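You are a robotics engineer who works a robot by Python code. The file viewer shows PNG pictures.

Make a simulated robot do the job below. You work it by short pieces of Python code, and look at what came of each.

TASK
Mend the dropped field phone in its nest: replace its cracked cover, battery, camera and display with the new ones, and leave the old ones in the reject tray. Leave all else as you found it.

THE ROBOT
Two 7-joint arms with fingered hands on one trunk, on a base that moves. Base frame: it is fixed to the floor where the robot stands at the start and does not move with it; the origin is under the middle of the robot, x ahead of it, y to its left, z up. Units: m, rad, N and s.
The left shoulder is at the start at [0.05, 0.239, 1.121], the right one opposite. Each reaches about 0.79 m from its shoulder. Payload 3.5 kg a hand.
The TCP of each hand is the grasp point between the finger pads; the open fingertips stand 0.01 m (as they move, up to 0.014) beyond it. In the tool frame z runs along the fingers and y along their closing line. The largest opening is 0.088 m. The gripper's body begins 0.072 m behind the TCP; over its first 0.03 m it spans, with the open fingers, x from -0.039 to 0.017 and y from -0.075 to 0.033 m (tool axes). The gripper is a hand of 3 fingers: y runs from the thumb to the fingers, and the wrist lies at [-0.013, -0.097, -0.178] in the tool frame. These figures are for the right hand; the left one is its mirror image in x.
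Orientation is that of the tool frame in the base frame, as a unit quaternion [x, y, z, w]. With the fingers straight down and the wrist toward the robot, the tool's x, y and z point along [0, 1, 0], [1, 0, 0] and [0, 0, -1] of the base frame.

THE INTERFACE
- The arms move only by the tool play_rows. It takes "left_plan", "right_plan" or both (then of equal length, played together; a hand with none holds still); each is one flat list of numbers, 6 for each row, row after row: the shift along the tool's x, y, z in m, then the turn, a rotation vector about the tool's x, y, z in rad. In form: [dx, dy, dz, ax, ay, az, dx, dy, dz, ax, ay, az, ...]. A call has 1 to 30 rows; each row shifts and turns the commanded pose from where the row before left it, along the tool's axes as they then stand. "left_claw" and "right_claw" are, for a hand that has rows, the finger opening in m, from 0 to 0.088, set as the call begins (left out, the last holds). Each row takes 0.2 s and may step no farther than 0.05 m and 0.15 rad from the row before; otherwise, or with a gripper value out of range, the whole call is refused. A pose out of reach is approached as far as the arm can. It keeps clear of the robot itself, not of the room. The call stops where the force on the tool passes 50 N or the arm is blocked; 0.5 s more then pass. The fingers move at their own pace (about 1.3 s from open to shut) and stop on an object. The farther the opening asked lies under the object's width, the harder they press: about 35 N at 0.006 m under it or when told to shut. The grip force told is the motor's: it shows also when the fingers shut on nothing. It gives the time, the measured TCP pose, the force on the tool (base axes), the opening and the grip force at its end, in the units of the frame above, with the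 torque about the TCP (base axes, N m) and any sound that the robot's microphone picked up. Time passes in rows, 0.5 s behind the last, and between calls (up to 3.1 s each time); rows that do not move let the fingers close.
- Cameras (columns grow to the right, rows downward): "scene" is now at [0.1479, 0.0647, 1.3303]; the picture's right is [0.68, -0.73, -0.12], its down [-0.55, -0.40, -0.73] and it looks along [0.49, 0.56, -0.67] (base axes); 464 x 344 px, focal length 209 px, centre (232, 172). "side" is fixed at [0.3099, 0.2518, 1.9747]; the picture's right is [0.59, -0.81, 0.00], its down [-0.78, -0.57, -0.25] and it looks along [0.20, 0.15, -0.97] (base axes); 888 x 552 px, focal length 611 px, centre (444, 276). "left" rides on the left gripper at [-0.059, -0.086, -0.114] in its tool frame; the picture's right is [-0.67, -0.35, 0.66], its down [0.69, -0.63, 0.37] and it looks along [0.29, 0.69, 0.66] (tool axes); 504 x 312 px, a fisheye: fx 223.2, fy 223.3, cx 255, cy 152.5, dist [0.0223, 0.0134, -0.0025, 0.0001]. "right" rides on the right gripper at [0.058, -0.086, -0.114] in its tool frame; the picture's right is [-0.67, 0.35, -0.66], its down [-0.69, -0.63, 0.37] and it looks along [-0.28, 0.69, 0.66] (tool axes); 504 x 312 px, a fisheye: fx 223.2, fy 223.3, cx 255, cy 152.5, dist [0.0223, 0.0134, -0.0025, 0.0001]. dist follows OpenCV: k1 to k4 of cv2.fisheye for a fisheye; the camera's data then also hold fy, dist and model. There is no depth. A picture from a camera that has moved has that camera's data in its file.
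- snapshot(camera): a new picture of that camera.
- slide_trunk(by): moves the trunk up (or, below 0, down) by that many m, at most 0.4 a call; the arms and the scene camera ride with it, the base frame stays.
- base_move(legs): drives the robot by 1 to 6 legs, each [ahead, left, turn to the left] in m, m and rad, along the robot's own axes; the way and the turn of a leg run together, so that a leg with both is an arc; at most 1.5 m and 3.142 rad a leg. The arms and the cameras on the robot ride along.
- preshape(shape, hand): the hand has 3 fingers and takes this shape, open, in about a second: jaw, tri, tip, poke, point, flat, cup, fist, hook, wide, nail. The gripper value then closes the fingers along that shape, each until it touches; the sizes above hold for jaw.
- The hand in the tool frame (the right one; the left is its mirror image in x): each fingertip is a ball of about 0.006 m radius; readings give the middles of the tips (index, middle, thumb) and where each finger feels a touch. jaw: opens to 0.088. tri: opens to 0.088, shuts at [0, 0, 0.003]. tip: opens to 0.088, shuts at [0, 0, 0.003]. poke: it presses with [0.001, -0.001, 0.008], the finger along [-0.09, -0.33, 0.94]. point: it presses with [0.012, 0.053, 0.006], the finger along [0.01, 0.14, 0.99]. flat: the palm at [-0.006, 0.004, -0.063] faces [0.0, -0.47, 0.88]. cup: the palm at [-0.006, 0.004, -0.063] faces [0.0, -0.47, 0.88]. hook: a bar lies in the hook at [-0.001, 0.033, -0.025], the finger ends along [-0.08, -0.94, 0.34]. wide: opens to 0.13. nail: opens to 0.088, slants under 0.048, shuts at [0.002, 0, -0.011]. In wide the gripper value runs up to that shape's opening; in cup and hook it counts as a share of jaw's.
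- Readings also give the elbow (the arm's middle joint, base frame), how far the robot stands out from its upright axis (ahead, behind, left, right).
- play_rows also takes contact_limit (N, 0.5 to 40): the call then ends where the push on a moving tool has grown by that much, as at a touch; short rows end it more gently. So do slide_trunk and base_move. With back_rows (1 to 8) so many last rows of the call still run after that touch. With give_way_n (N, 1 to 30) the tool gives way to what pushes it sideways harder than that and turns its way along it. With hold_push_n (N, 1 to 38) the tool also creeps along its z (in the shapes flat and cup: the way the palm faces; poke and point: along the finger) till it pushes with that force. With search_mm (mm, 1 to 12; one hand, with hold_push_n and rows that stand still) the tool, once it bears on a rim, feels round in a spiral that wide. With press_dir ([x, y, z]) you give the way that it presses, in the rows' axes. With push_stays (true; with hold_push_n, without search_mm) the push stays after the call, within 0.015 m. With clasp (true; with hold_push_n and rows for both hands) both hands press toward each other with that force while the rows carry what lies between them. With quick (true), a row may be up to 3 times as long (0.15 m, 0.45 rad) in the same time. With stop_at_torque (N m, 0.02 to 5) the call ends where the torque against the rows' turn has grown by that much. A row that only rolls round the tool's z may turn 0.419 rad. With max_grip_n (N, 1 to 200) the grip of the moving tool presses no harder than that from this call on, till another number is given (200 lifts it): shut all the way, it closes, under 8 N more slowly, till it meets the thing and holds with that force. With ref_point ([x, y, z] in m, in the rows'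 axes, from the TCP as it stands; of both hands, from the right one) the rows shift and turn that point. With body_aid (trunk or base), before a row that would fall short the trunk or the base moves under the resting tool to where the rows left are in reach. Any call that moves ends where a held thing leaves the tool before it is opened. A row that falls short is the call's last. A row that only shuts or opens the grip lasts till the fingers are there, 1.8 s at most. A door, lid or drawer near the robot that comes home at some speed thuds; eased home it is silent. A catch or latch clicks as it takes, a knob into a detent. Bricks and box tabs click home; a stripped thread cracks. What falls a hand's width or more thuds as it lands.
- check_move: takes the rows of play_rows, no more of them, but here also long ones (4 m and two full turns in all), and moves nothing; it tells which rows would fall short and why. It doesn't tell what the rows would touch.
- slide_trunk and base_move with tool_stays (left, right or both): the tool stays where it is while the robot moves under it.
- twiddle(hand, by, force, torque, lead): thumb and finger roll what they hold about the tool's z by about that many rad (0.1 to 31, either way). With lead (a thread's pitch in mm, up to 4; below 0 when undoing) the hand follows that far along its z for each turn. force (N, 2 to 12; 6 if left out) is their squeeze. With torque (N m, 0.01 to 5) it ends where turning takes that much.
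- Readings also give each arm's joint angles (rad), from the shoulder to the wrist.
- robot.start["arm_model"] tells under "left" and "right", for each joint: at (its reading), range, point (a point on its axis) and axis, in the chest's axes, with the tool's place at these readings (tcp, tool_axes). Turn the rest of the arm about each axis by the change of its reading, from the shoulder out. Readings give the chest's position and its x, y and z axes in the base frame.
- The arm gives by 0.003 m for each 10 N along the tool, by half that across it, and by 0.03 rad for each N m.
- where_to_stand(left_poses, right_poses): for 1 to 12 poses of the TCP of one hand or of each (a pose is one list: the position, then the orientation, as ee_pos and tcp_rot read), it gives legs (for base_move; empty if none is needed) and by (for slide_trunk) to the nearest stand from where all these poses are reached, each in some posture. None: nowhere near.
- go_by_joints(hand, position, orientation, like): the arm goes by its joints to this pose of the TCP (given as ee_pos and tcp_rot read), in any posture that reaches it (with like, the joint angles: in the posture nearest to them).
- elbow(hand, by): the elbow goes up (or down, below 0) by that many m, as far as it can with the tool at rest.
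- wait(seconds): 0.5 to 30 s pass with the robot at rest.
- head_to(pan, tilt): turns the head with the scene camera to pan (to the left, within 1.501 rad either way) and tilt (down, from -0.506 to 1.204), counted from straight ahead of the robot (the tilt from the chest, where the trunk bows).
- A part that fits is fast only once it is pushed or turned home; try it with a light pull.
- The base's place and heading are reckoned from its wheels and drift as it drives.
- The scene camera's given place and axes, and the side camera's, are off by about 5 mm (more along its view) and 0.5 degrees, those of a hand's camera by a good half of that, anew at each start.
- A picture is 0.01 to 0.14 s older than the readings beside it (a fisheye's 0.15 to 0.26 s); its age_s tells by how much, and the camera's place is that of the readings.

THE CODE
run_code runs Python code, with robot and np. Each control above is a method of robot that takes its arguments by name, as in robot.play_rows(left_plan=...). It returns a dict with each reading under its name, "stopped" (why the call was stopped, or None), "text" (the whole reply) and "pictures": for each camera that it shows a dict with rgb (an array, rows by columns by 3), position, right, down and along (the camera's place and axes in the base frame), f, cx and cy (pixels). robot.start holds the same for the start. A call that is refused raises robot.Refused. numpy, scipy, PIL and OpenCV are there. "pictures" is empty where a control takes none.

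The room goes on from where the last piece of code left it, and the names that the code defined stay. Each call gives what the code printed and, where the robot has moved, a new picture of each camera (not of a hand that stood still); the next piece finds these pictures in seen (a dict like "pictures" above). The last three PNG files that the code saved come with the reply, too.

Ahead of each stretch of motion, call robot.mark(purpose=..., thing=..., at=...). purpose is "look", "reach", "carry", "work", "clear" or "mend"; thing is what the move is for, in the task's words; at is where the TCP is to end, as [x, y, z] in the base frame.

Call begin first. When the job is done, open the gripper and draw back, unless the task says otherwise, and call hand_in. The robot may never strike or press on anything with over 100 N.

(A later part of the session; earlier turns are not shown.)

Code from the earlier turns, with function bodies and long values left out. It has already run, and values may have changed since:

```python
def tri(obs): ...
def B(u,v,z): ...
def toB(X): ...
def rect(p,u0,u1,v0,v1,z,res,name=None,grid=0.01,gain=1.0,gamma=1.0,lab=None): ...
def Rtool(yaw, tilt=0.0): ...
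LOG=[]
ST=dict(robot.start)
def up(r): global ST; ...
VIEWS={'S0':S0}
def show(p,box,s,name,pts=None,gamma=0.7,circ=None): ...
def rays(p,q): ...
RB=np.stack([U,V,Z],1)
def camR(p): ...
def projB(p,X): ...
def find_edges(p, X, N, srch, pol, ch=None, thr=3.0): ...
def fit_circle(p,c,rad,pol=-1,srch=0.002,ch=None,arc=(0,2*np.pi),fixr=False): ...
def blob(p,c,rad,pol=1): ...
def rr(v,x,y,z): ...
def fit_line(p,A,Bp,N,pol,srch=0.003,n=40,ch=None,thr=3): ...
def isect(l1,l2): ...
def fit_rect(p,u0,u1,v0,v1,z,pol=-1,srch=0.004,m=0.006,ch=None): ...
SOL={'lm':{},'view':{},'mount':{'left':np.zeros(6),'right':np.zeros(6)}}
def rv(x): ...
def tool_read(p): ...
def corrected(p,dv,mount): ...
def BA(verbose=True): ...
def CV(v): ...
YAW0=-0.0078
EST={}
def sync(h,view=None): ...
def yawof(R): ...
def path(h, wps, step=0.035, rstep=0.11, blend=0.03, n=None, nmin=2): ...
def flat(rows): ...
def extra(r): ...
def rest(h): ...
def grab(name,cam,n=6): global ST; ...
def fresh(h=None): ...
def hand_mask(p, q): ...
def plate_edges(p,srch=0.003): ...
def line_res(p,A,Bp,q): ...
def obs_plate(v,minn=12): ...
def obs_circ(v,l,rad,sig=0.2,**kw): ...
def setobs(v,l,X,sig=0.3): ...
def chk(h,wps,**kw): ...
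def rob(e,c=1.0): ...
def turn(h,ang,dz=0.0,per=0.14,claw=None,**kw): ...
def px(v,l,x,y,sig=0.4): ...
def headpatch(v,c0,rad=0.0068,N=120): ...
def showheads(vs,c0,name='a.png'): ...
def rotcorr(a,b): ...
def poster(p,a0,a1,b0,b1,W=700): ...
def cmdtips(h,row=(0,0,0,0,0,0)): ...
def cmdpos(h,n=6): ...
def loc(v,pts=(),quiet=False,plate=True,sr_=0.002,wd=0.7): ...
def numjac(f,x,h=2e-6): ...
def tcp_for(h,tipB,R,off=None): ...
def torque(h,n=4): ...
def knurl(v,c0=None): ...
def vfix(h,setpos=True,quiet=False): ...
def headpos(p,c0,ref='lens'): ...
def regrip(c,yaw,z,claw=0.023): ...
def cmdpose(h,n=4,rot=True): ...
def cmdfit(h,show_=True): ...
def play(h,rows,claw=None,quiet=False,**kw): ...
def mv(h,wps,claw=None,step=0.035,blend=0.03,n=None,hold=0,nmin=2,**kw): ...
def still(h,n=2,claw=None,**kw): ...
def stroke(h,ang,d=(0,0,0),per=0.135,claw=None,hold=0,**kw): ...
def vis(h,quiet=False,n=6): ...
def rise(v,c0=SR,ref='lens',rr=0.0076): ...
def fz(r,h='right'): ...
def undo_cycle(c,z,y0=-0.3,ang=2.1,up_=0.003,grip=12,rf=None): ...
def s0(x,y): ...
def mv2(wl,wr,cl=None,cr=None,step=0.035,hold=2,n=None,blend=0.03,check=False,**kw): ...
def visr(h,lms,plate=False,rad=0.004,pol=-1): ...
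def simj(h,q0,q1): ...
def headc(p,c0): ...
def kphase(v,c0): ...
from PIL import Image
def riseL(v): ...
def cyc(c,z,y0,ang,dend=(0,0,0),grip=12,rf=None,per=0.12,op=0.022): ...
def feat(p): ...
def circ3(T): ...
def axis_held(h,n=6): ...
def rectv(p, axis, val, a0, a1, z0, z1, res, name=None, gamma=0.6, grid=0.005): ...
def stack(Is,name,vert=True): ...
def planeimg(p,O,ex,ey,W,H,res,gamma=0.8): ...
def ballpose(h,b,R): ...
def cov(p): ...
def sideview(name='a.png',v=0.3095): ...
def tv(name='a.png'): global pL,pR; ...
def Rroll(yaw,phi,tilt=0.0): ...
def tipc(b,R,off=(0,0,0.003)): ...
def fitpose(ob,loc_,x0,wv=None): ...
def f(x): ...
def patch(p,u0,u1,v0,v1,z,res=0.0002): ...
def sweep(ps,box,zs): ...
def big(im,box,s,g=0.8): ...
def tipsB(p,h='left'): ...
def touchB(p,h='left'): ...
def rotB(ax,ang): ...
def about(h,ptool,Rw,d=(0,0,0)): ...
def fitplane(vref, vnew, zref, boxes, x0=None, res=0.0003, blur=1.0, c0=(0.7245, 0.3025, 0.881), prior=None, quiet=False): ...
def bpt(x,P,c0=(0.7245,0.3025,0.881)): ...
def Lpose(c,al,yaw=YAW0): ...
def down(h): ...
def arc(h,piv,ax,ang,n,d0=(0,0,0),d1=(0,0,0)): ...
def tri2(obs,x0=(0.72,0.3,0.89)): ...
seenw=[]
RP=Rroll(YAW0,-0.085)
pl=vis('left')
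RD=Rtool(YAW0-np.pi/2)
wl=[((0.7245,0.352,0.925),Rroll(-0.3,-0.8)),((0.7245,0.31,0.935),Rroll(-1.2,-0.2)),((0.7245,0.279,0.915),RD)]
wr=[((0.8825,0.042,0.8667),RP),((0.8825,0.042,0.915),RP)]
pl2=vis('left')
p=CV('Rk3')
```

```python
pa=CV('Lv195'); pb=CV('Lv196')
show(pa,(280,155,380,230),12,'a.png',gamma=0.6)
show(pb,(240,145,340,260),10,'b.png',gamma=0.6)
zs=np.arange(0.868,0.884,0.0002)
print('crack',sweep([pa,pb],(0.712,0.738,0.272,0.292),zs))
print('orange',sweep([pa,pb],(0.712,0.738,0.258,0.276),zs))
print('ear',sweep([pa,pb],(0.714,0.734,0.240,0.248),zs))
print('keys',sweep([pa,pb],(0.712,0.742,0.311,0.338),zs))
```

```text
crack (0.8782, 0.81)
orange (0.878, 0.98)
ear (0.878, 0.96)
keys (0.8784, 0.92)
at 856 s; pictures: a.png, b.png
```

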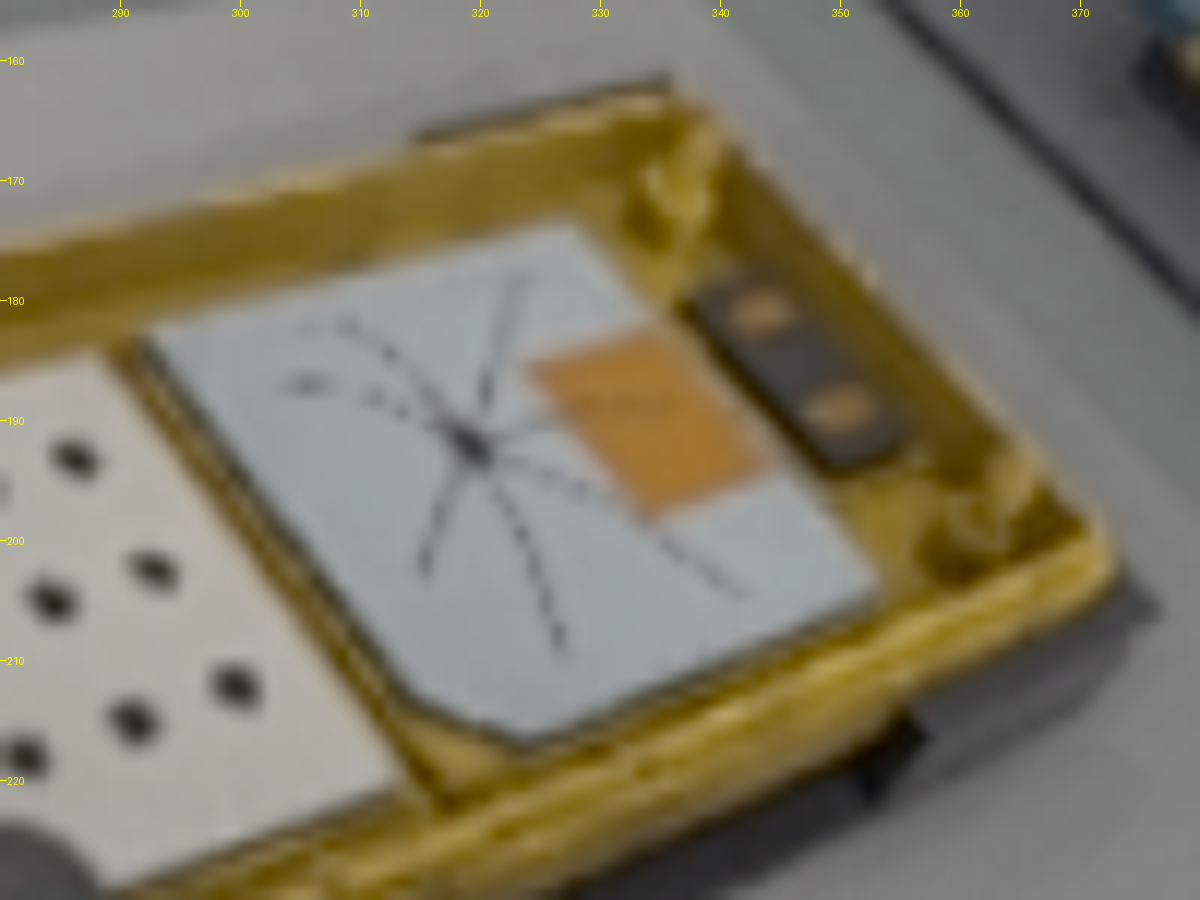

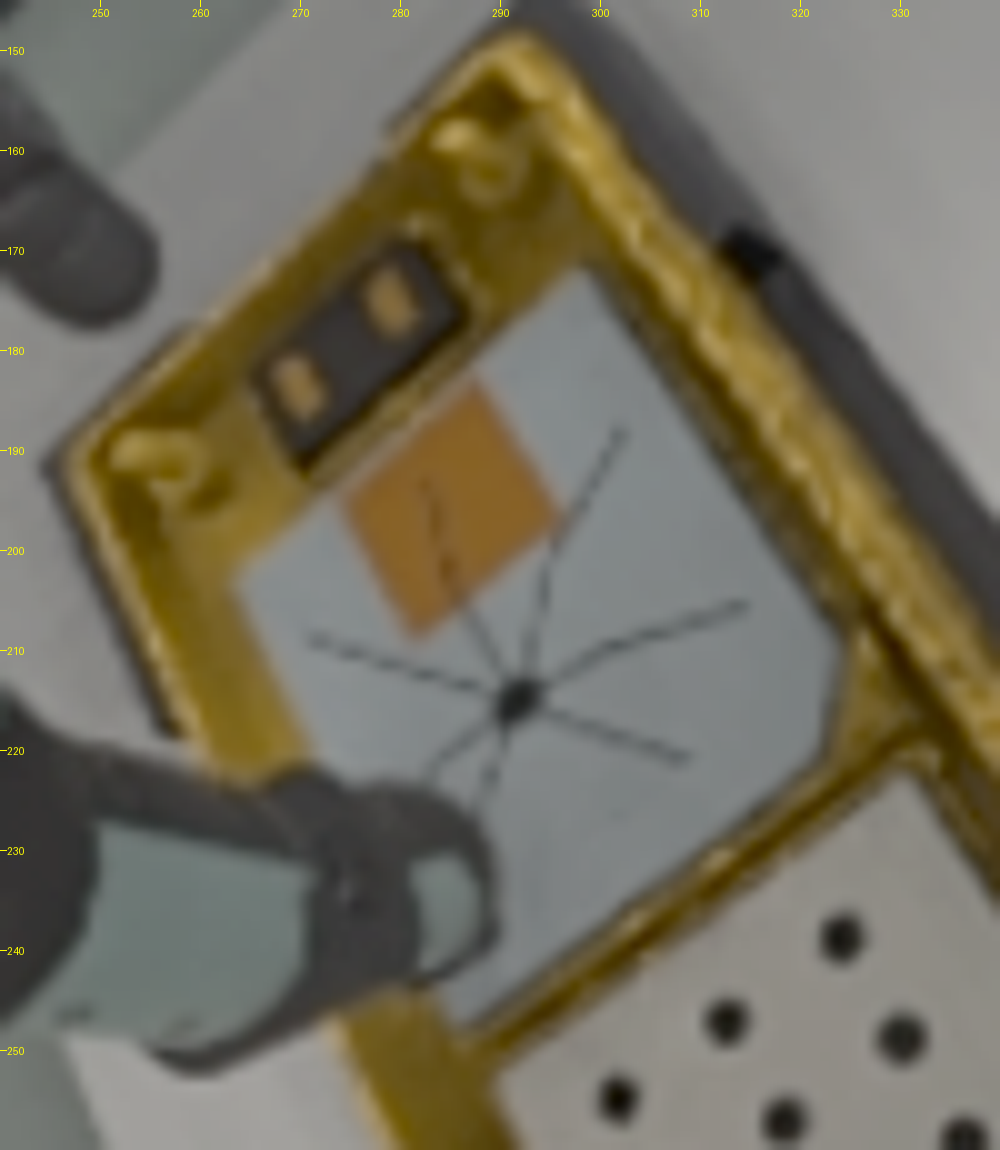

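```python
I1=rect(pa,0.692,0.758,0.230,0.315,0.8781,0.00012,gamma=0.6,grid=0.005); I2=rect(pb,0.692,0.758,0.230,0.315,0.8781,0.00012,gamma=0.6,grid=0.005)
stack([I1,I2],'a.png',vert=True)
L=[]
for k,v in VIEWS.items():
    if 'tips' in v and v['tips'][0][2]<-0.006 and v['tips'][1][2]<-0.03: L.append((k,round(v['w'],4)))
print(L)
```

```text
[('Lv63', 0.045), ('Lv65', 0.0421), ('Lv67', 0.0405), ('Lv69', 0.0371), ('Lv71', 0.0367), ('Lv73', 0.0367), ('Lv75', 0.0368), ('Lv77', 0.0367), ('Lv79', 0.0368), ('Lv81', 0.0246), ('Lv118', 0.0227), ('Lv120', 0.0226), ('Lv122', 0.0124), ('Lv124', 0.0077), ('Lt4', 0.0065), ('Lt5', 0.0326), ('Lv127', 0.0326), ('Lv129', 0.0222), ('Lv132', 0.02), ('Lv134', 0.0143), ('Rv135', 0.0001), ('Lv136', 0.0306), ('Lv137', 0.0215), ('Lv138', 0.0213), ('Lv140', 0.0201), ('Lv142', 0.0189), ('Lv144', 0.0193), ('Lv146', 0.0193), ('Lv147', 0.0189), ('Lv149', 0.0188), ('Lv151', 0.0038), ('Lv153', 0.0), ('Lv155', 0.0), ('Rv156', 0.0541), ('Lv157', 0.0), ('Rv158', 0.0294), ('Lv159', 0.0), ('Rv160', 0.0493), ('Rv161', 0.0496), ('Lv162', 0.0), ('Rv163', 0.0428), ('Lv164', 0.0), ('Rv165', 0.0369), ('Lv166', 0.0302), ('Rv167', 0.0354), ('Lv168', 0.0305), ('Lv169', 0.0213), ('Rv170', 0.0354), ('Lv171', 0.0118), ('Rv172', 0.0354), ('Rv174', 0.0316), ('Rv175', 0.0222), ('Rv177', 0.0208), ('Rv179', 0.0209), ('Rv181', 0.0207)]
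at 856 s; pictures: a.png
```

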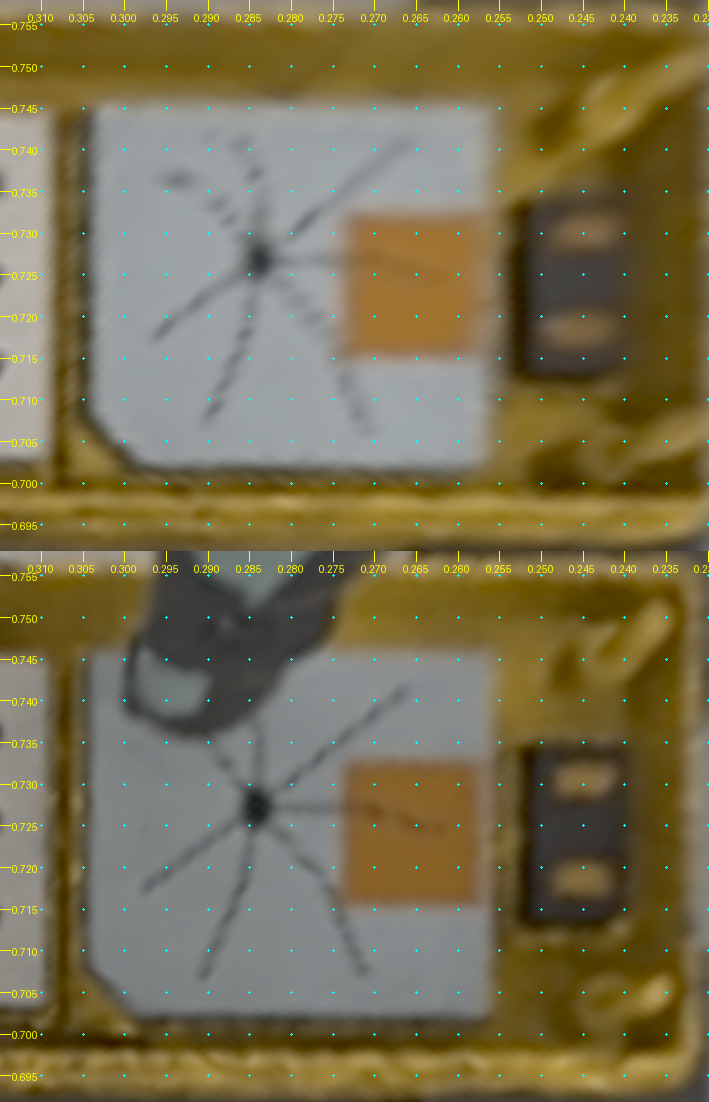

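```python
def crop_at(p,X,half,s,gamma=0.5,circ=None):
    q=projB(p,np.array(X)); box=(int(q[0]-half),int(q[1]-half),int(q[0]+half),int(q[1]+half))
    show(p,box,s,'tmp.png',gamma=gamma,circ=circ); return Image.open('tmp.png').copy()
def tipsV(p): return [toB(p['tp']+p['tR']@t) for t in p['tips']]
Is=[]
for a,b in (('Lv162','Rv161'),('Lv159','Rv160'),('Rv64','Lv63'),('Rv66','Lv65')):
    if a not in VIEWS: print('no',a); continue
    A=CV(a); Bv=CV(b); T=tipsV(Bv); print(a,b,np.round(T,4).tolist(),toB(Bv['tR'][:,2]),toB(A['position']))
    Is.append([crop_at(A,T[k],20,10,circ=[(RB@T[k],0.006)]) for k in (0,2)])
rows=[]
for i in Is:
    stack(i,'tmp2.png',vert=True); rows.append(Image.open('tmp2.png').copy())
stack(rows,'a.png',vert=False)
import os; os.remove('tmp.png'); os.remove('tmp2.png')
```

```text
Lv162 Rv161 [[0.717, 0.3355, 0.8922], [0.7266, 0.3002, 0.9196], [0.7155, 0.275, 0.8899]] [-0.0763  0.0543 -0.9956] [0.6484 0.3578 1.0418]
Lv159 Rv160 [[0.7185, 0.3339, 0.8976], [0.7274, 0.2992, 0.9243], [0.716, 0.2742, 0.8939]] [-0.0759  0.0531 -0.9957] [0.6485 0.358  1.0418]
Rv64 Lv63 [[0.7533, 0.3106, 0.9211], [0.7236, 0.3177, 0.9521], [0.6982, 0.3115, 0.9212]] [-0.003  -0.0006 -1.    ] [0.6765 0.052  0.9729]
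Rv66 Lv65 [[0.7519, 0.3073, 0.9059], [0.7228, 0.3155, 0.9336], [0.6988, 0.309, 0.9058]] [-0.0024  0.0002 -0.9999] [0.6765 0.0521 0.9729]
at 856 s; pictures: a.png
```

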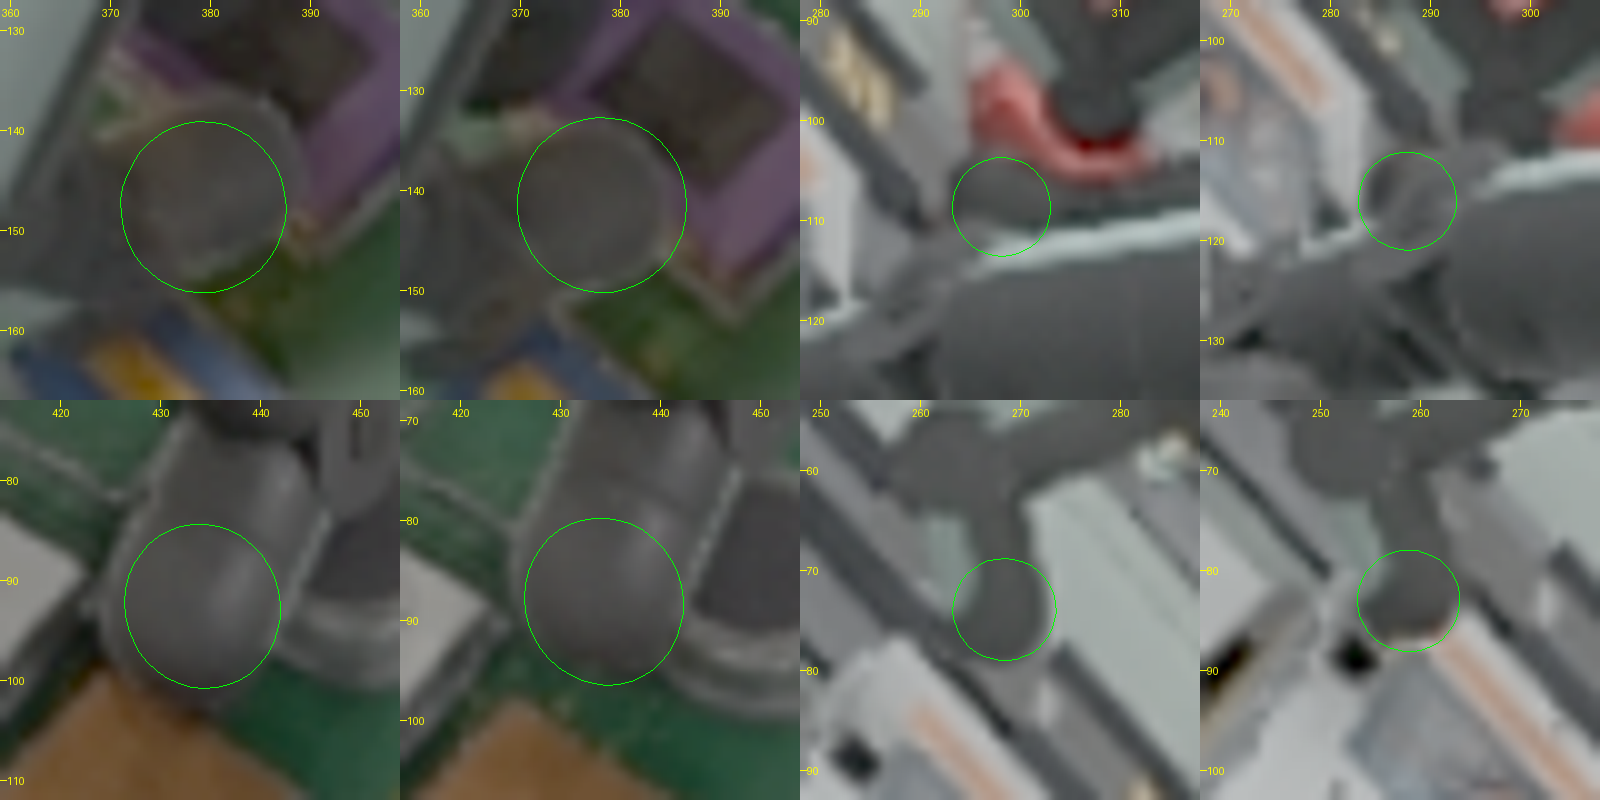

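```python
for r in LOG:
    for h in ('left','right'):
        if r.get(h+'_shape')=='nail' and r.get(h+'_touch'):
            T=np.array(r[h+'_fingertips']); s=''
            for k,t in enumerate(r[h+'_touch']):
                if t is not None and k!=1:
                    d=(np.array(t)-T[k])*1e3; s+=' %s: x%.1f in%.1f dn%.1f |%.1f|'%('IMT'[k],d[0],-d[1]*np.sign(T[k][1]),d[2],np.linalg.norm(d))
            print(h[0],round(r['time_s']),'w%.4f gf%.0f Fz%.1f'%(r[h+'_grip_width'],r[h+'_gripper_force'],r[h+'_wrist_force'][2]),s)
```

```text
l 555 w0.0405 gf0 Fz4.5  I: x-2.4 in-3.3 dn5.6 |6.9| T: x0.5 in-0.2 dn6.1 |6.1|
l 557 w0.0371 gf5 Fz7.2  I: x1.9 in1.0 dn5.8 |6.2| T: x2.4 in1.6 dn7.0 |7.6|
l 558 w0.0371 gf6 Fz8.4  I: x2.2 in0.1 dn5.4 |5.8| T: x2.3 in2.4 dn6.8 |7.6|
l 559 w0.0367 gf11 Fz9.0  I: x2.8 in0.4 dn5.6 |6.3| T: x3.2 in2.6 dn7.0 |8.1|
l 560 w0.0367 gf10 Fz-0.9  I: x4.6 in4.7 dn5.4 |8.5| T: x3.5 in4.0 dn6.2 |8.2|
l 562 w0.0368 gf11 Fz1.1  I: x4.5 in3.2 dn5.1 |7.5| T: x3.7 in3.5 dn7.0 |8.7|
l 564 w0.0367 gf11 Fz0.2  I: x4.4 in3.0 dn4.5 |7.0| T: x3.8 in4.1 dn6.3 |8.4|
l 566 w0.0367 gf11 Fz0.7  I: x4.8 in3.7 dn4.6 |7.6| T: x2.5 in3.9 dn6.5 |8.0|
l 568 w0.0368 gf11 Fz0.7  I: x4.5 in2.9 dn5.7 |7.8| T: x4.9 in5.0 dn6.3 |9.4|
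l 569 w0.0344 gf20 Fz5.6  I: x4.5 in3.1 dn5.6 |7.8| T: x2.5 in4.3 dn6.4 |8.1|
l 691 w0.0124 gf10 Fz1.8  I: x2.1 in4.4 dn2.9 |5.7| T: x2.1 in4.6 dn3.9 |6.4|
l 694 w0.0077 gf28 Fz-0.5  I: x2.7 in4.5 dn4.2 |6.7| T: x2.7 in3.9 dn4.3 |6.4|
l 698 w0.0065 gf28 Fz-0.6  I: x4.1 in1.7 dn4.7 |6.5| T: x3.0 in3.6 dn6.1 |7.7|
l 699 w0.0065 gf28 Fz-0.5  I: x3.1 in3.2 dn4.8 |6.5| T: x5.1 in2.8 dn6.2 |8.5|
l 700 w0.0064 gf28 Fz0.5  I: x2.1 in2.6 dn4.6 |5.7| T: x2.8 in3.0 dn5.5 |6.9|
l 709 w0.0327 gf0 Fz0.7  I: x-3.8 in4.0 dn7.3 |9.2| T: x0.5 in-5.4 dn5.1 |7.4|
l 711 w0.0222 gf8 Fz4.7  I: x2.1 in4.5 dn5.5 |7.4| T: x4.3 in4.4 dn5.8 |8.5|
l 713 w0.0221 gf8 Fz5.1  I: x2.5 in4.5 dn6.6 |8.4| T: x4.0 in3.5 dn5.7 |7.8|
l 715 w0.0200 gf24 Fz-0.5  I: x4.2 in3.9 dn5.3 |7.8| T: x3.6 in2.7 dn6.3 |7.7|
l 720 w0.0306 gf0 Fz4.9  I: x-3.3 in2.5 dn7.2 |8.3| T: x0.0 in-3.9 dn6.4 |7.5|
l 722 w0.0215 gf9 Fz4.5  I: x4.3 in4.5 dn6.2 |8.8| T: x3.2 in4.1 dn5.9 |7.9|
l 724 w0.0213 gf9 Fz-1.0  I: x4.0 in3.3 dn2.8 |5.9| T: x3.9 in4.3 dn6.3 |8.6|
l 726 w0.0201 gf9 Fz-0.8  I: x3.0 in3.5 dn4.9 |6.7| T: x4.2 in3.6 dn5.3 |7.7|
l 734 w0.0189 gf9 Fz0.1  I: x2.5 in2.3 dn5.4 |6.4| T: x3.7 in3.7 dn6.3 |8.2|
l 739 w0.0193 gf9 Fz0.9  I: x4.6 in2.1 dn4.7 |6.9| T: x4.2 in3.5 dn5.6 |7.8|
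l 753 w0.0189 gf9 Fz-1.4  I: x4.0 in2.8 dn5.4 |7.3| T: x2.3 in3.7 dn6.9 |8.2|
l 754 w0.0189 gf9 Fz0.6  I: x4.1 in3.1 dn4.7 |7.0| T: x1.9 in3.3 dn7.1 |8.1|
l 760 w0.0188 gf9 Fz-0.7  I: x4.2 in2.7 dn5.0 |7.1| T: x3.5 in3.6 dn6.4 |8.1|
r 776 w0.0537 gf0 Fz5.3  I: x3.9 in-4.0 dn4.6 |7.2| T: x0.4 in-2.5 dn5.8 |6.3|
r 778 w0.0294 gf0 Fz3.8  I: x3.3 in2.5 dn5.9 |7.2|
r 783 w0.0496 gf0 Fz8.4  I: x-0.5 in-6.0 dn2.5 |6.5| T: x-0.2 in-6.8 dn4.6 |8.2|
r 784 w0.0428 gf8 Fz3.3  I: x-3.5 in2.9 dn5.1 |6.8| T: x-2.5 in3.2 dn7.0 |8.1|
r 792 w0.0369 gf0 Fz7.9  I: x4.3 in2.1 dn6.2 |7.8| T: x-2.3 in0.6 dn4.8 |5.4|
l 798 w0.0305 gf0 Fz3.4  T: x5.1 in-5.4 dn4.0 |8.4|
l 800 w0.0213 gf9 Fz4.4  I: x4.1 in2.5 dn4.9 |6.9| T: x3.2 in2.5 dn6.3 |7.5|
r 813 w0.0309 gf0 Fz5.5  I: x3.0 in2.7 dn7.6 |8.6| T: x-0.4 in-6.4 dn5.4 |8.4|
r 816 w0.0222 gf10 Fz5.2  I: x-2.5 in4.6 dn7.0 |8.7| T: x-2.8 in3.9 dn5.7 |7.5|
r 821 w0.0208 gf9 Fz0.1  I: x-3.1 in2.6 dn5.1 |6.5| T: x-3.4 in3.4 dn6.0 |7.7|
r 827 w0.0209 gf10 Fz-0.2  I: x-3.4 in2.3 dn4.4 |6.0| T: x-2.9 in5.2 dn4.4 |7.4|
r 828 w0.0209 gf8 Fz0.0  I: x-4.1 in3.4 dn4.0 |6.7| T: x-3.6 in5.2 dn5.3 |8.3|
r 830 w0.0207 gf9 Fz0.1  I: x-2.9 in2.2 dn3.4 |5.0| T: x-3.5 in5.4 dn4.8 |8.0|
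r 830 w0.0208 gf9 Fz1.7  I: x-4.3 in2.5 dn3.8 |6.3| T: x-2.3 in4.0 dn6.7 |8.1|
r 831 w0.0276 gf0 Fz0.7  I: x2.9 in2.6 dn6.0 |7.2|
at 856 s; pictures: none, as the robot has not moved
```

```python
RDn=Rroll(YAW0-np.pi/2,-0.26)
tg=np.array([0.7185,0.2815,0.8815])
chk('left',[(tg,RDn)])
robot.mark(purpose='reach',thing='old display',at=list(map(float,B(0.7193,0.280,0.874))))
r=up(robot.preshape(shape='nail',hand='left')); cmdfit('left')
mv('left',[((0.7195,0.2815,0.897),RDn),(tg,RDn)],claw=0.048,step=0.008,blend=0.01,hold=4,max_grip_n=9)
pl=vis('left'); print(np.round(tipsB(pl,'left'),4))
show(pl,(180,110,360,300),6,'a.png',gamma=0.6,circ=[(RB@t,0.006) for t in tipsB(pl,'left')])
```

```text
every row is in reach
left fingertips at the last pose, as now bent (base frame): [[0.551, 0.525, 0.878], [0.554, 0.561, 0.918], [0.527, 0.579, 0.878]]
 cmd left [0.7247 0.2792 0.9149] yaw -1.5785 z [-0.0008 -0.0001 -1.    ] rms 0.23
t=859.9 l B=[0.7183 0.2818 0.8801] w=0.0477 gf=0.2 F=[-0.1  0.4  0.3] T=[ 0.04 -0.01 -0.01] meanF=[-0.1 -0.3 -0. ]
Lv197 n [50, 10, 19, 0] res [-0.0, -0.01, -0.0] dv [-0.51 -0.08  1.01] [ 0.4 -0.   1.3] TCP [0.7177 0.2813 0.8815] yaw -1.5830 z [-0.2557  0.0083 -0.9667]
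   err vs cmd [-0.8 -0.2  0. ]
[[0.7199 0.2511 0.8921]
 [0.7362 0.2838 0.9174]
 [0.7209 0.3118 0.8921]]
at 860 s; pictures: scene, left, side, a.png
```

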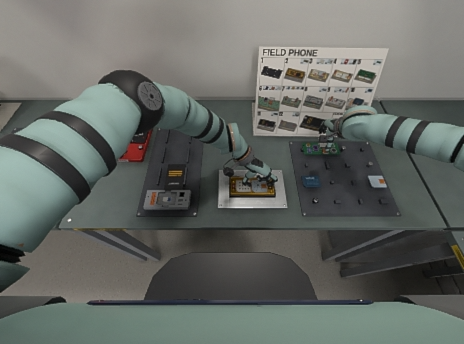

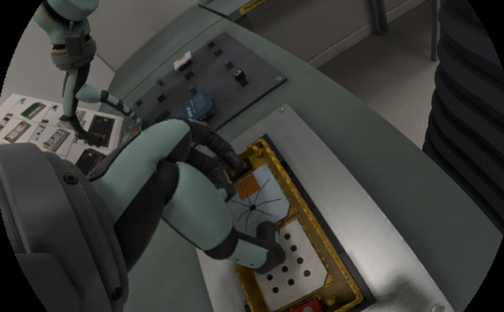

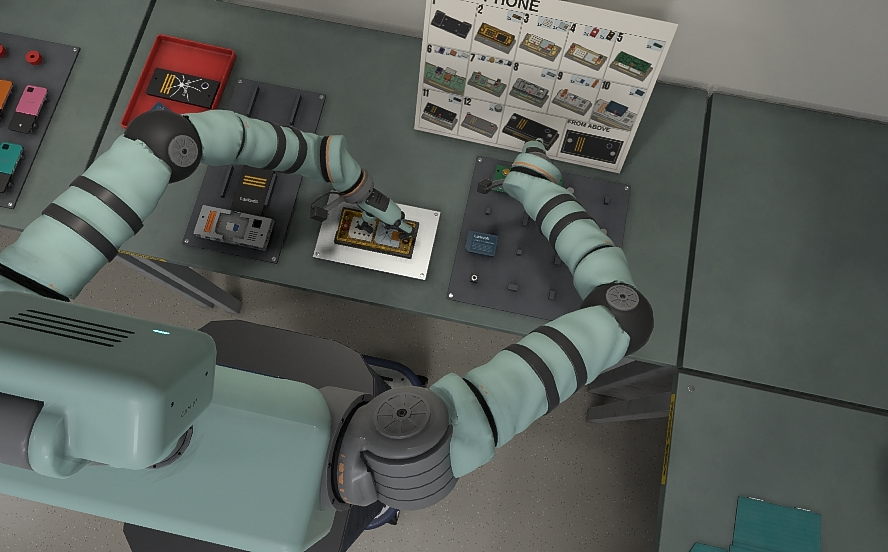

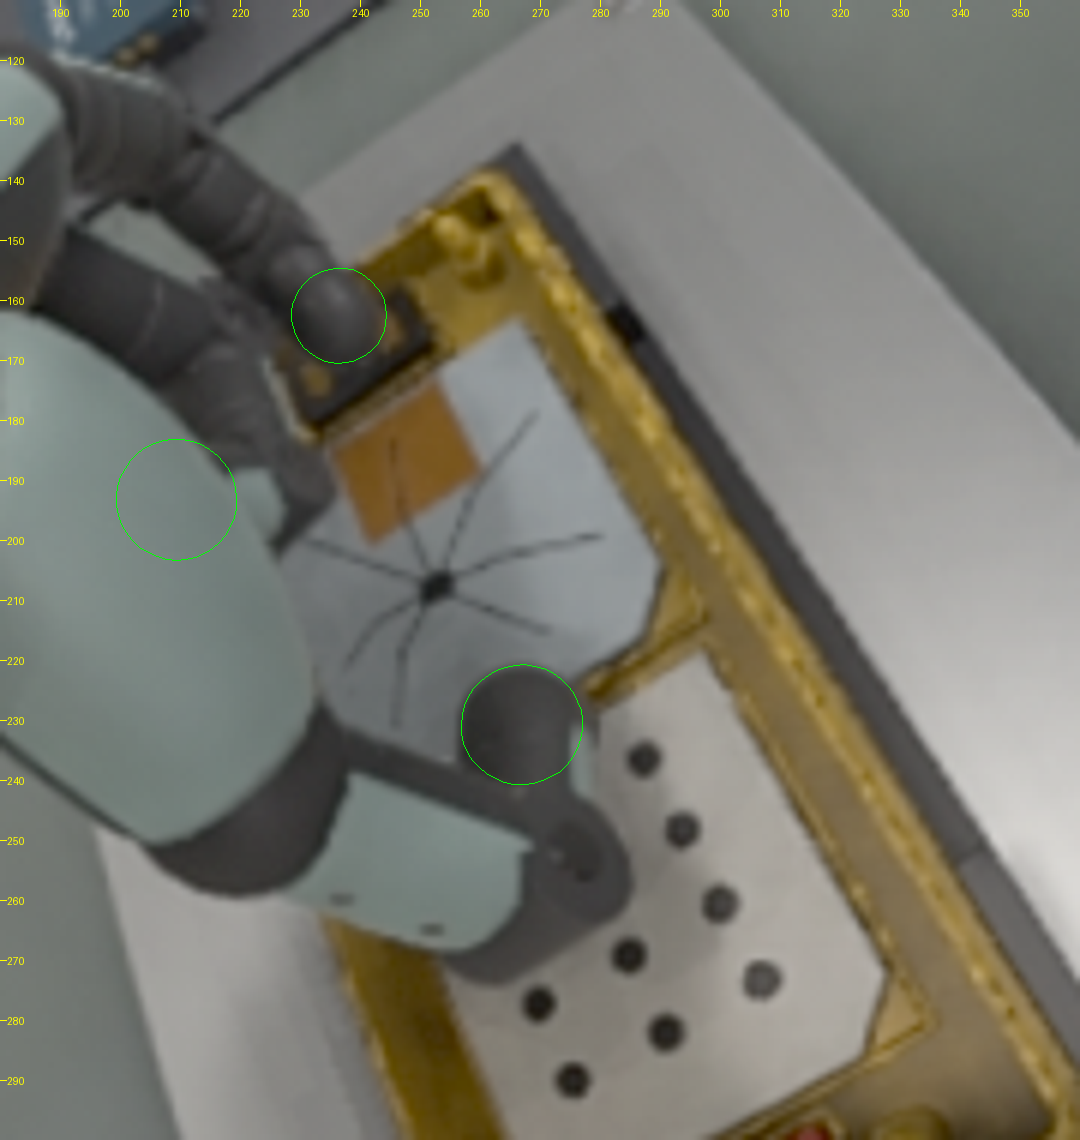

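```python
def raytool(p,q,x):
    d=rays(p,np.array(q,float))@camR(p).T; c=p['position']
    dt=p['tR'].T@d; ct=p['tR'].T@(c-p['tp']); return ct+dt*((x-ct[0])/dt[0])
for x in (-0.006,-0.007,-0.008): print(np.round(raytool(pl,(275.5,252.5),x)*1e3,1))
print(ST['left_fingertips'])
show(pl,(240,205,300,285),14,'a.png',gamma=0.45)
```

```text
[ -6.  -49.7 -22.5]
[ -7.  -50.4 -24.1]
[ -8.  -51.  -25.8]
[[-0.0003, 0.0301, -0.011], [0.0087, -0.0029, -0.0394], [0.0001, -0.0306, -0.0108]]
at 860 s; pictures: a.png
```

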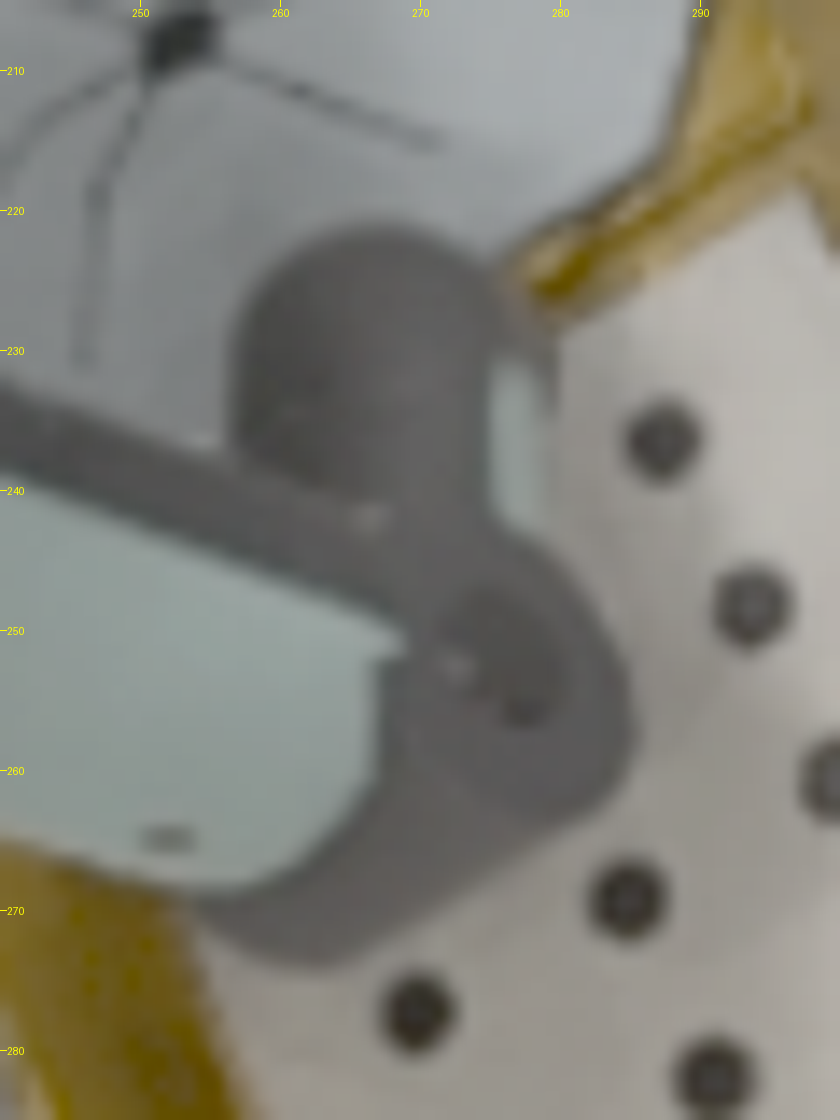

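```python
robot.mark(purpose='reach',thing='old display',at=list(map(float,B(0.7193,0.280,0.873))))
cmdfit('left',False)
mv('left',(EST['left'][0]+np.array([0.0015,-0.0014,-0.0055]),None),n=3,hold=1,quiet=True)
still('left',6,hold_push_n=8,press_dir=down('left'))
pl=vis('left'); print(np.round(tipsB(pl,'left'),4)); print(touchB(pl,'left'))
show(pl,(200,130,320,270),8,'a.png',gamma=0.5,circ=[(RB@t,0.006) for t in tipsB(pl,'left')])
```

```text
t=860.8 l B=[0.7198 0.2809 0.876 ] w=0.0477 gf=0.0 F=[ 0.1 -0.  -0.6] T=[ 0.01 -0.    0.03]
t=862.2 l B=[0.7205 0.2794 0.8724] w=0.0475 gf=0.1 F=[-0.4  0.7  7.8] T=[ 0.21 -0.03  0.01] meanF=[ 0.5 -0.1  5.1]
    left_touch: [-, -, [0.0019, -0.0279, -0.0044]] tips [[0.0001, 0.0285, -0.0116], [0.0087, -0.0029, -0.0394], [-0.0005, -0.0306, -0.0111]]
 cmd left [0.7197 0.2801 0.8692] yaw -1.5782 z [-0.2566  0.0018 -0.9665] rms 0.25
Lv198 n [49, 9, 21, 0] res [-0.01, -0.03, 0.03] dv [-0.36  0.84  0.26] [ 0.7 -0.4 -1.2] TCP [0.7201 0.2799 0.8726] yaw -1.5827 z [-0.2556  0.0134 -0.9668]
   err vs cmd [ 0.4 -0.1  3.4]
[[0.7228 0.2513 0.8834]
 [0.7386 0.2822 0.9085]
 [0.7228 0.3104 0.8838]]
[None, None, array([0.7234, 0.3078, 0.8766])]
at 862 s; pictures: scene, left, side, a.png
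```

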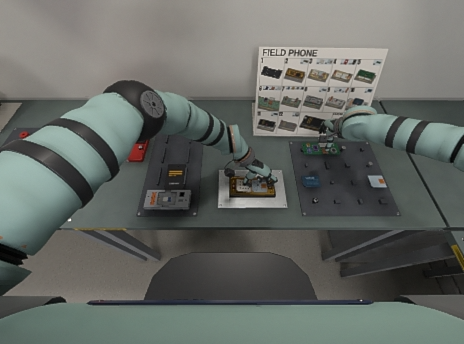

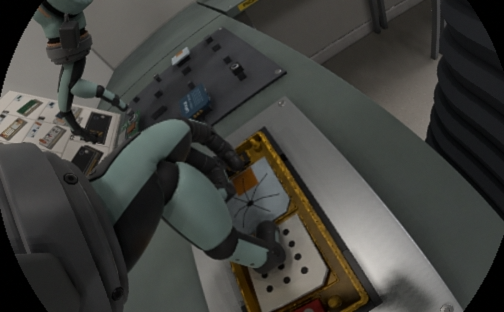

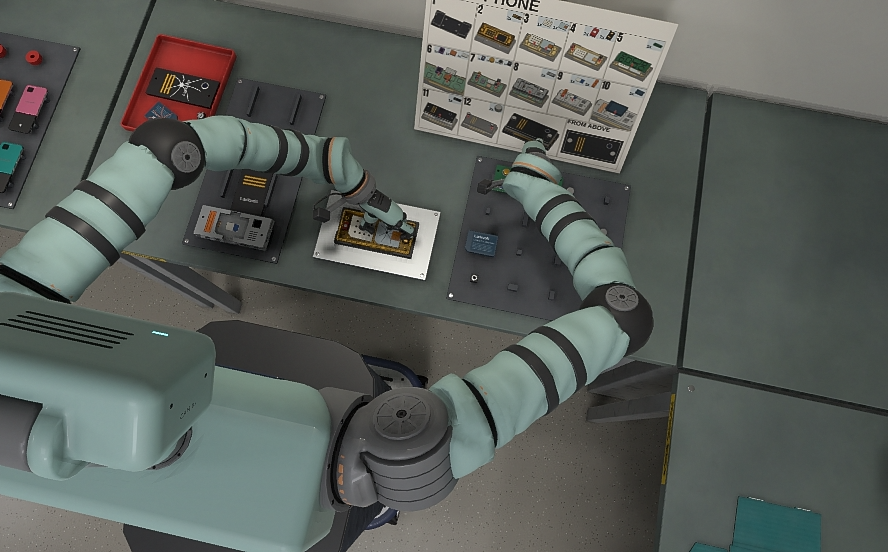

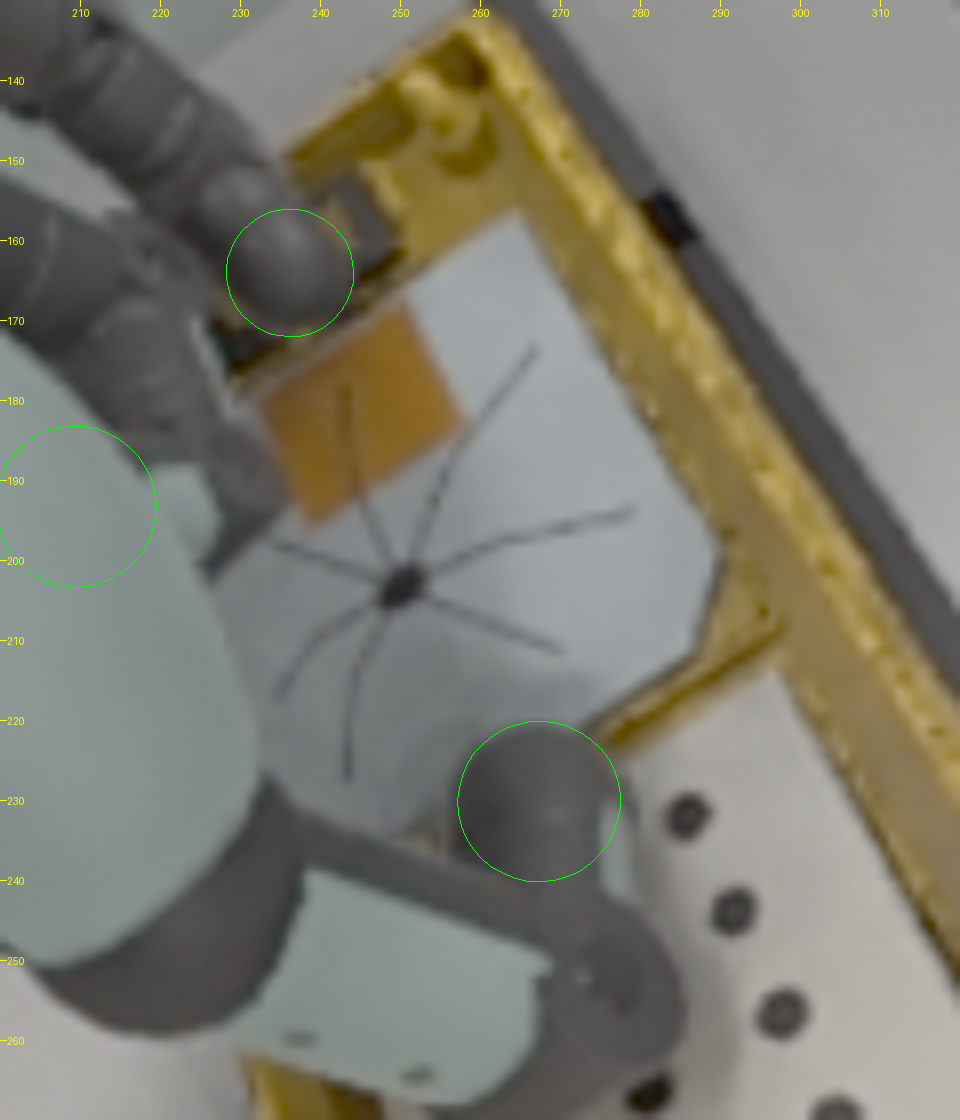

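```python
w=arc('left',(0.7234,0.3078,0.8735),(1,0,0),0.026,2)
mv('left',w,n=2,hold=3,hold_push_n=9,press_dir=down('left'))
r=still('left',5,claw=0.039,max_grip_n=8,hold_push_n=9,press_dir=down('left'))
pl=vis('left'); print(np.round(tipsB(pl,'left'),4)); print(touchB(pl,'left'))
show(pl,(200,130,320,270),8,'a.png',gamma=0.5,circ=[(RB@t,0.006) for t in tipsB(pl,'left')])
```

```text
t=863.7 l B=[0.7202 0.2796 0.8726] w=0.0470 gf=0.1 F=[-1.7  0.4 11. ] T=[-0.22 -0.04  0.01] meanF=[-0.9  0.1  9.5]
    left_touch: [[0.003, 0.0315, -0.0057], -, [0.0033, -0.028, -0.0039]] tips [[0.0001, 0.0285, -0.0116], [0.0087, -0.0029, -0.0394], [0.0015, -0.0309, -0.0107]]
 cmd left [0.7198 0.2805 0.8688] yaw -1.5786 z [-0.2569  0.0271 -0.9661] rms 0.24
t=865.7 l B=[0.72   0.2801 0.8719] w=0.0429 gf=7.9 F=[ 1.6 -2.6  7.4] T=[-0.14 -0.08  0.  ] meanF=[ 0.6 -1.   8.9]
    left_touch: [[0.003, 0.0267, -0.0071], -, [0.0029, -0.0232, -0.0049]] tips [[-0.0012, 0.028, -0.0109], [0.0084, -0.0025, -0.0494], [0.0005, -0.0276, -0.011]]
 cmd left [0.7198 0.2804 0.8683] yaw -1.5785 z [-0.2571  0.0273 -0.966 ] rms 0.26
Lv199 n [49, 9, 21, 0] res [0.0, 0.02, 0.01] dv [ 0.14 -0.35 -0.01] [0.  0.3 1.6] TCP [0.72   0.2795 0.8718] yaw -1.5808 z [-0.2522  0.027  -0.9673]
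   err vs cmd [ 0.2 -1.   3.5]
[[0.7213 0.2512 0.882 ]
 [0.7406 0.2806 0.9176]
 [0.7235 0.3068 0.883 ]]
[array([0.7244, 0.2526, 0.8773]), None, array([0.7243, 0.3025, 0.8764])]
at 866 s; pictures: scene, left, side, a.png
```

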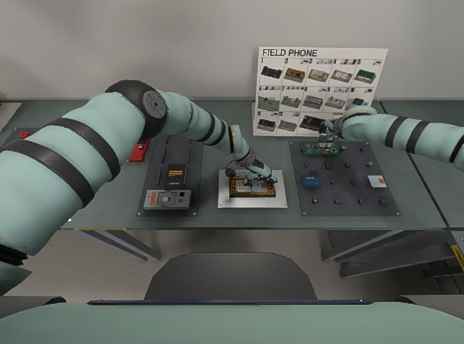

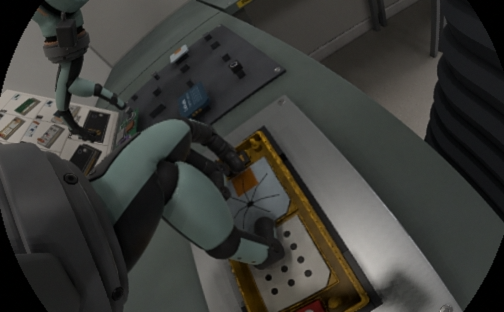

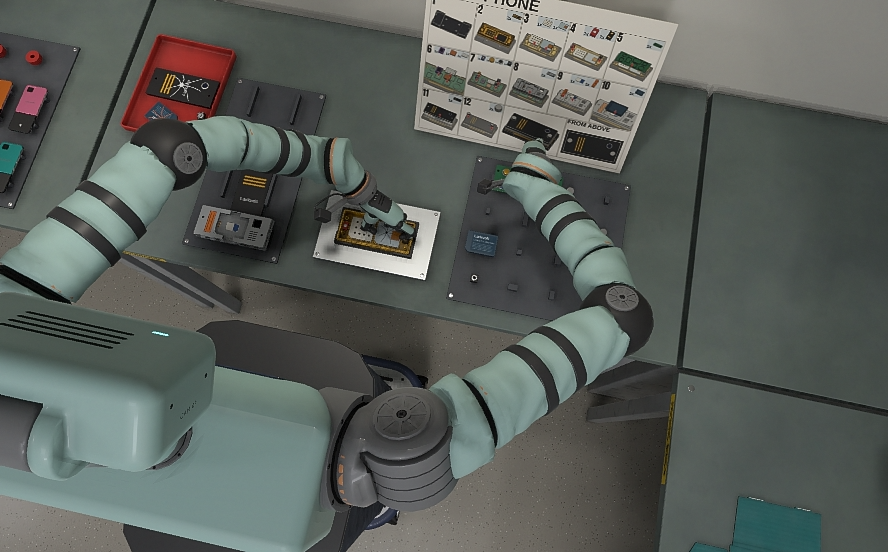

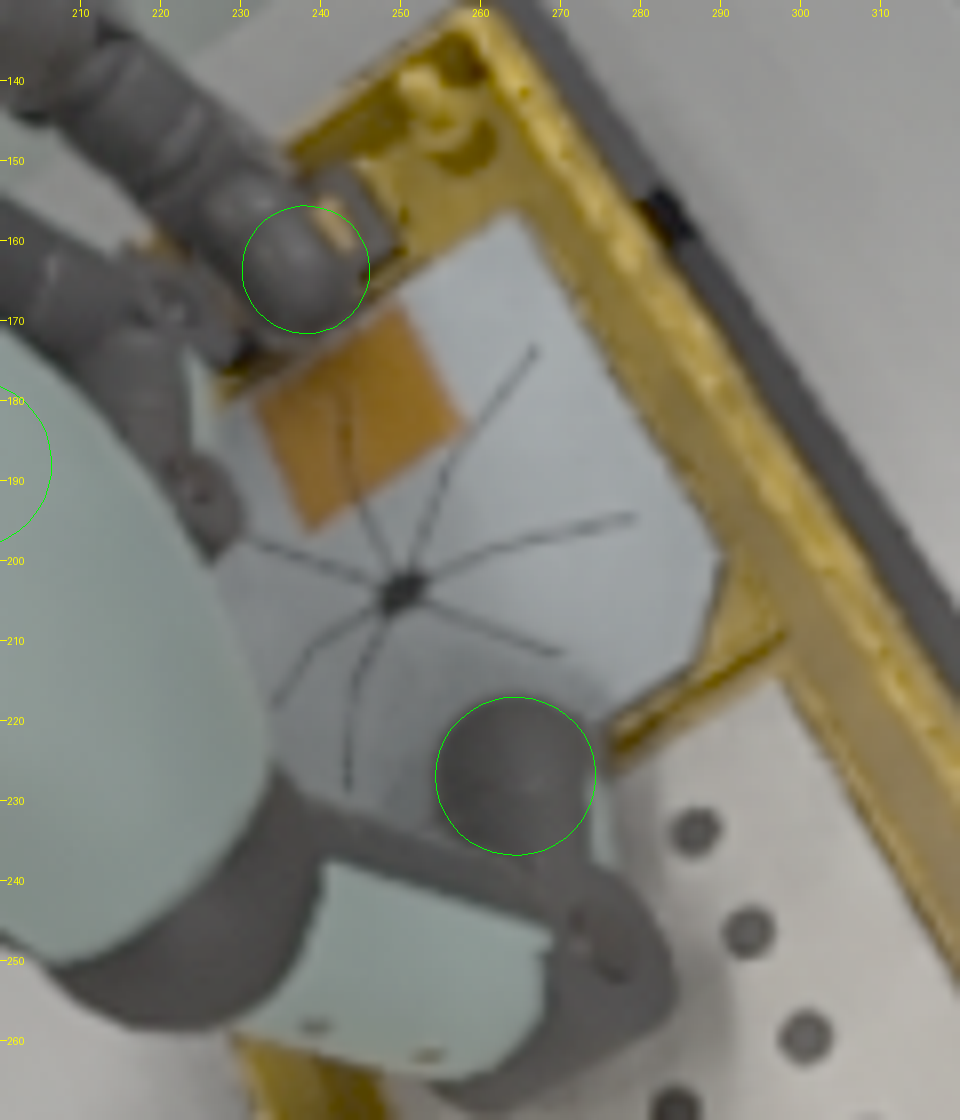

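```python
robot.mark(purpose='carry',thing='old display',at=list(map(float,B(0.7198,0.280,0.878))))
mv('left',(EST['left'][0]+np.array([0,-0.0003,0.0095]),None),n=6,hold=2)
pl=vis('left'); print(np.round(tipsB(pl,'left'),4)); print(touchB(pl,'left'))
show(pl,(200,120,360,300),6.5,'a.png',gamma=0.5)
```

```text
t=867.5 l B=[0.72   0.2811 0.8793] w=0.0425 gf=8.5 F=[ 0.3 -0.5  0.1] T=[-0.01  0.04  0.  ] meanF=[-0.3  0.4 -0. ]
    left_touch: [[0.003, 0.0244, -0.0056], -, [0.0026, -0.0226, -0.003]] tips [[-0.0012, 0.028, -0.0109], [0.0084, -0.0025, -0.0494], [0.0005, -0.0276, -0.011]]
Lv200 n [50, 9, 20, 0] res [0.0, 0.11, 0.01] dv [-0.64  0.14 -1.  ] [0.1 0.3 0.8] TCP [0.7195 0.2808 0.8791] yaw -1.5810 z [-0.2612  0.0298 -0.9647]
   err vs cmd [-0.3  0.7  1.3]
[[0.7209 0.2525 0.8892]
 [0.7405 0.2818 0.9247]
 [0.7231 0.3081 0.8904]]
[array([0.7236, 0.2562, 0.8831]), None, array([0.723 , 0.3033, 0.882 ])]
at 867 s; pictures: scene, left, side, a.png
```

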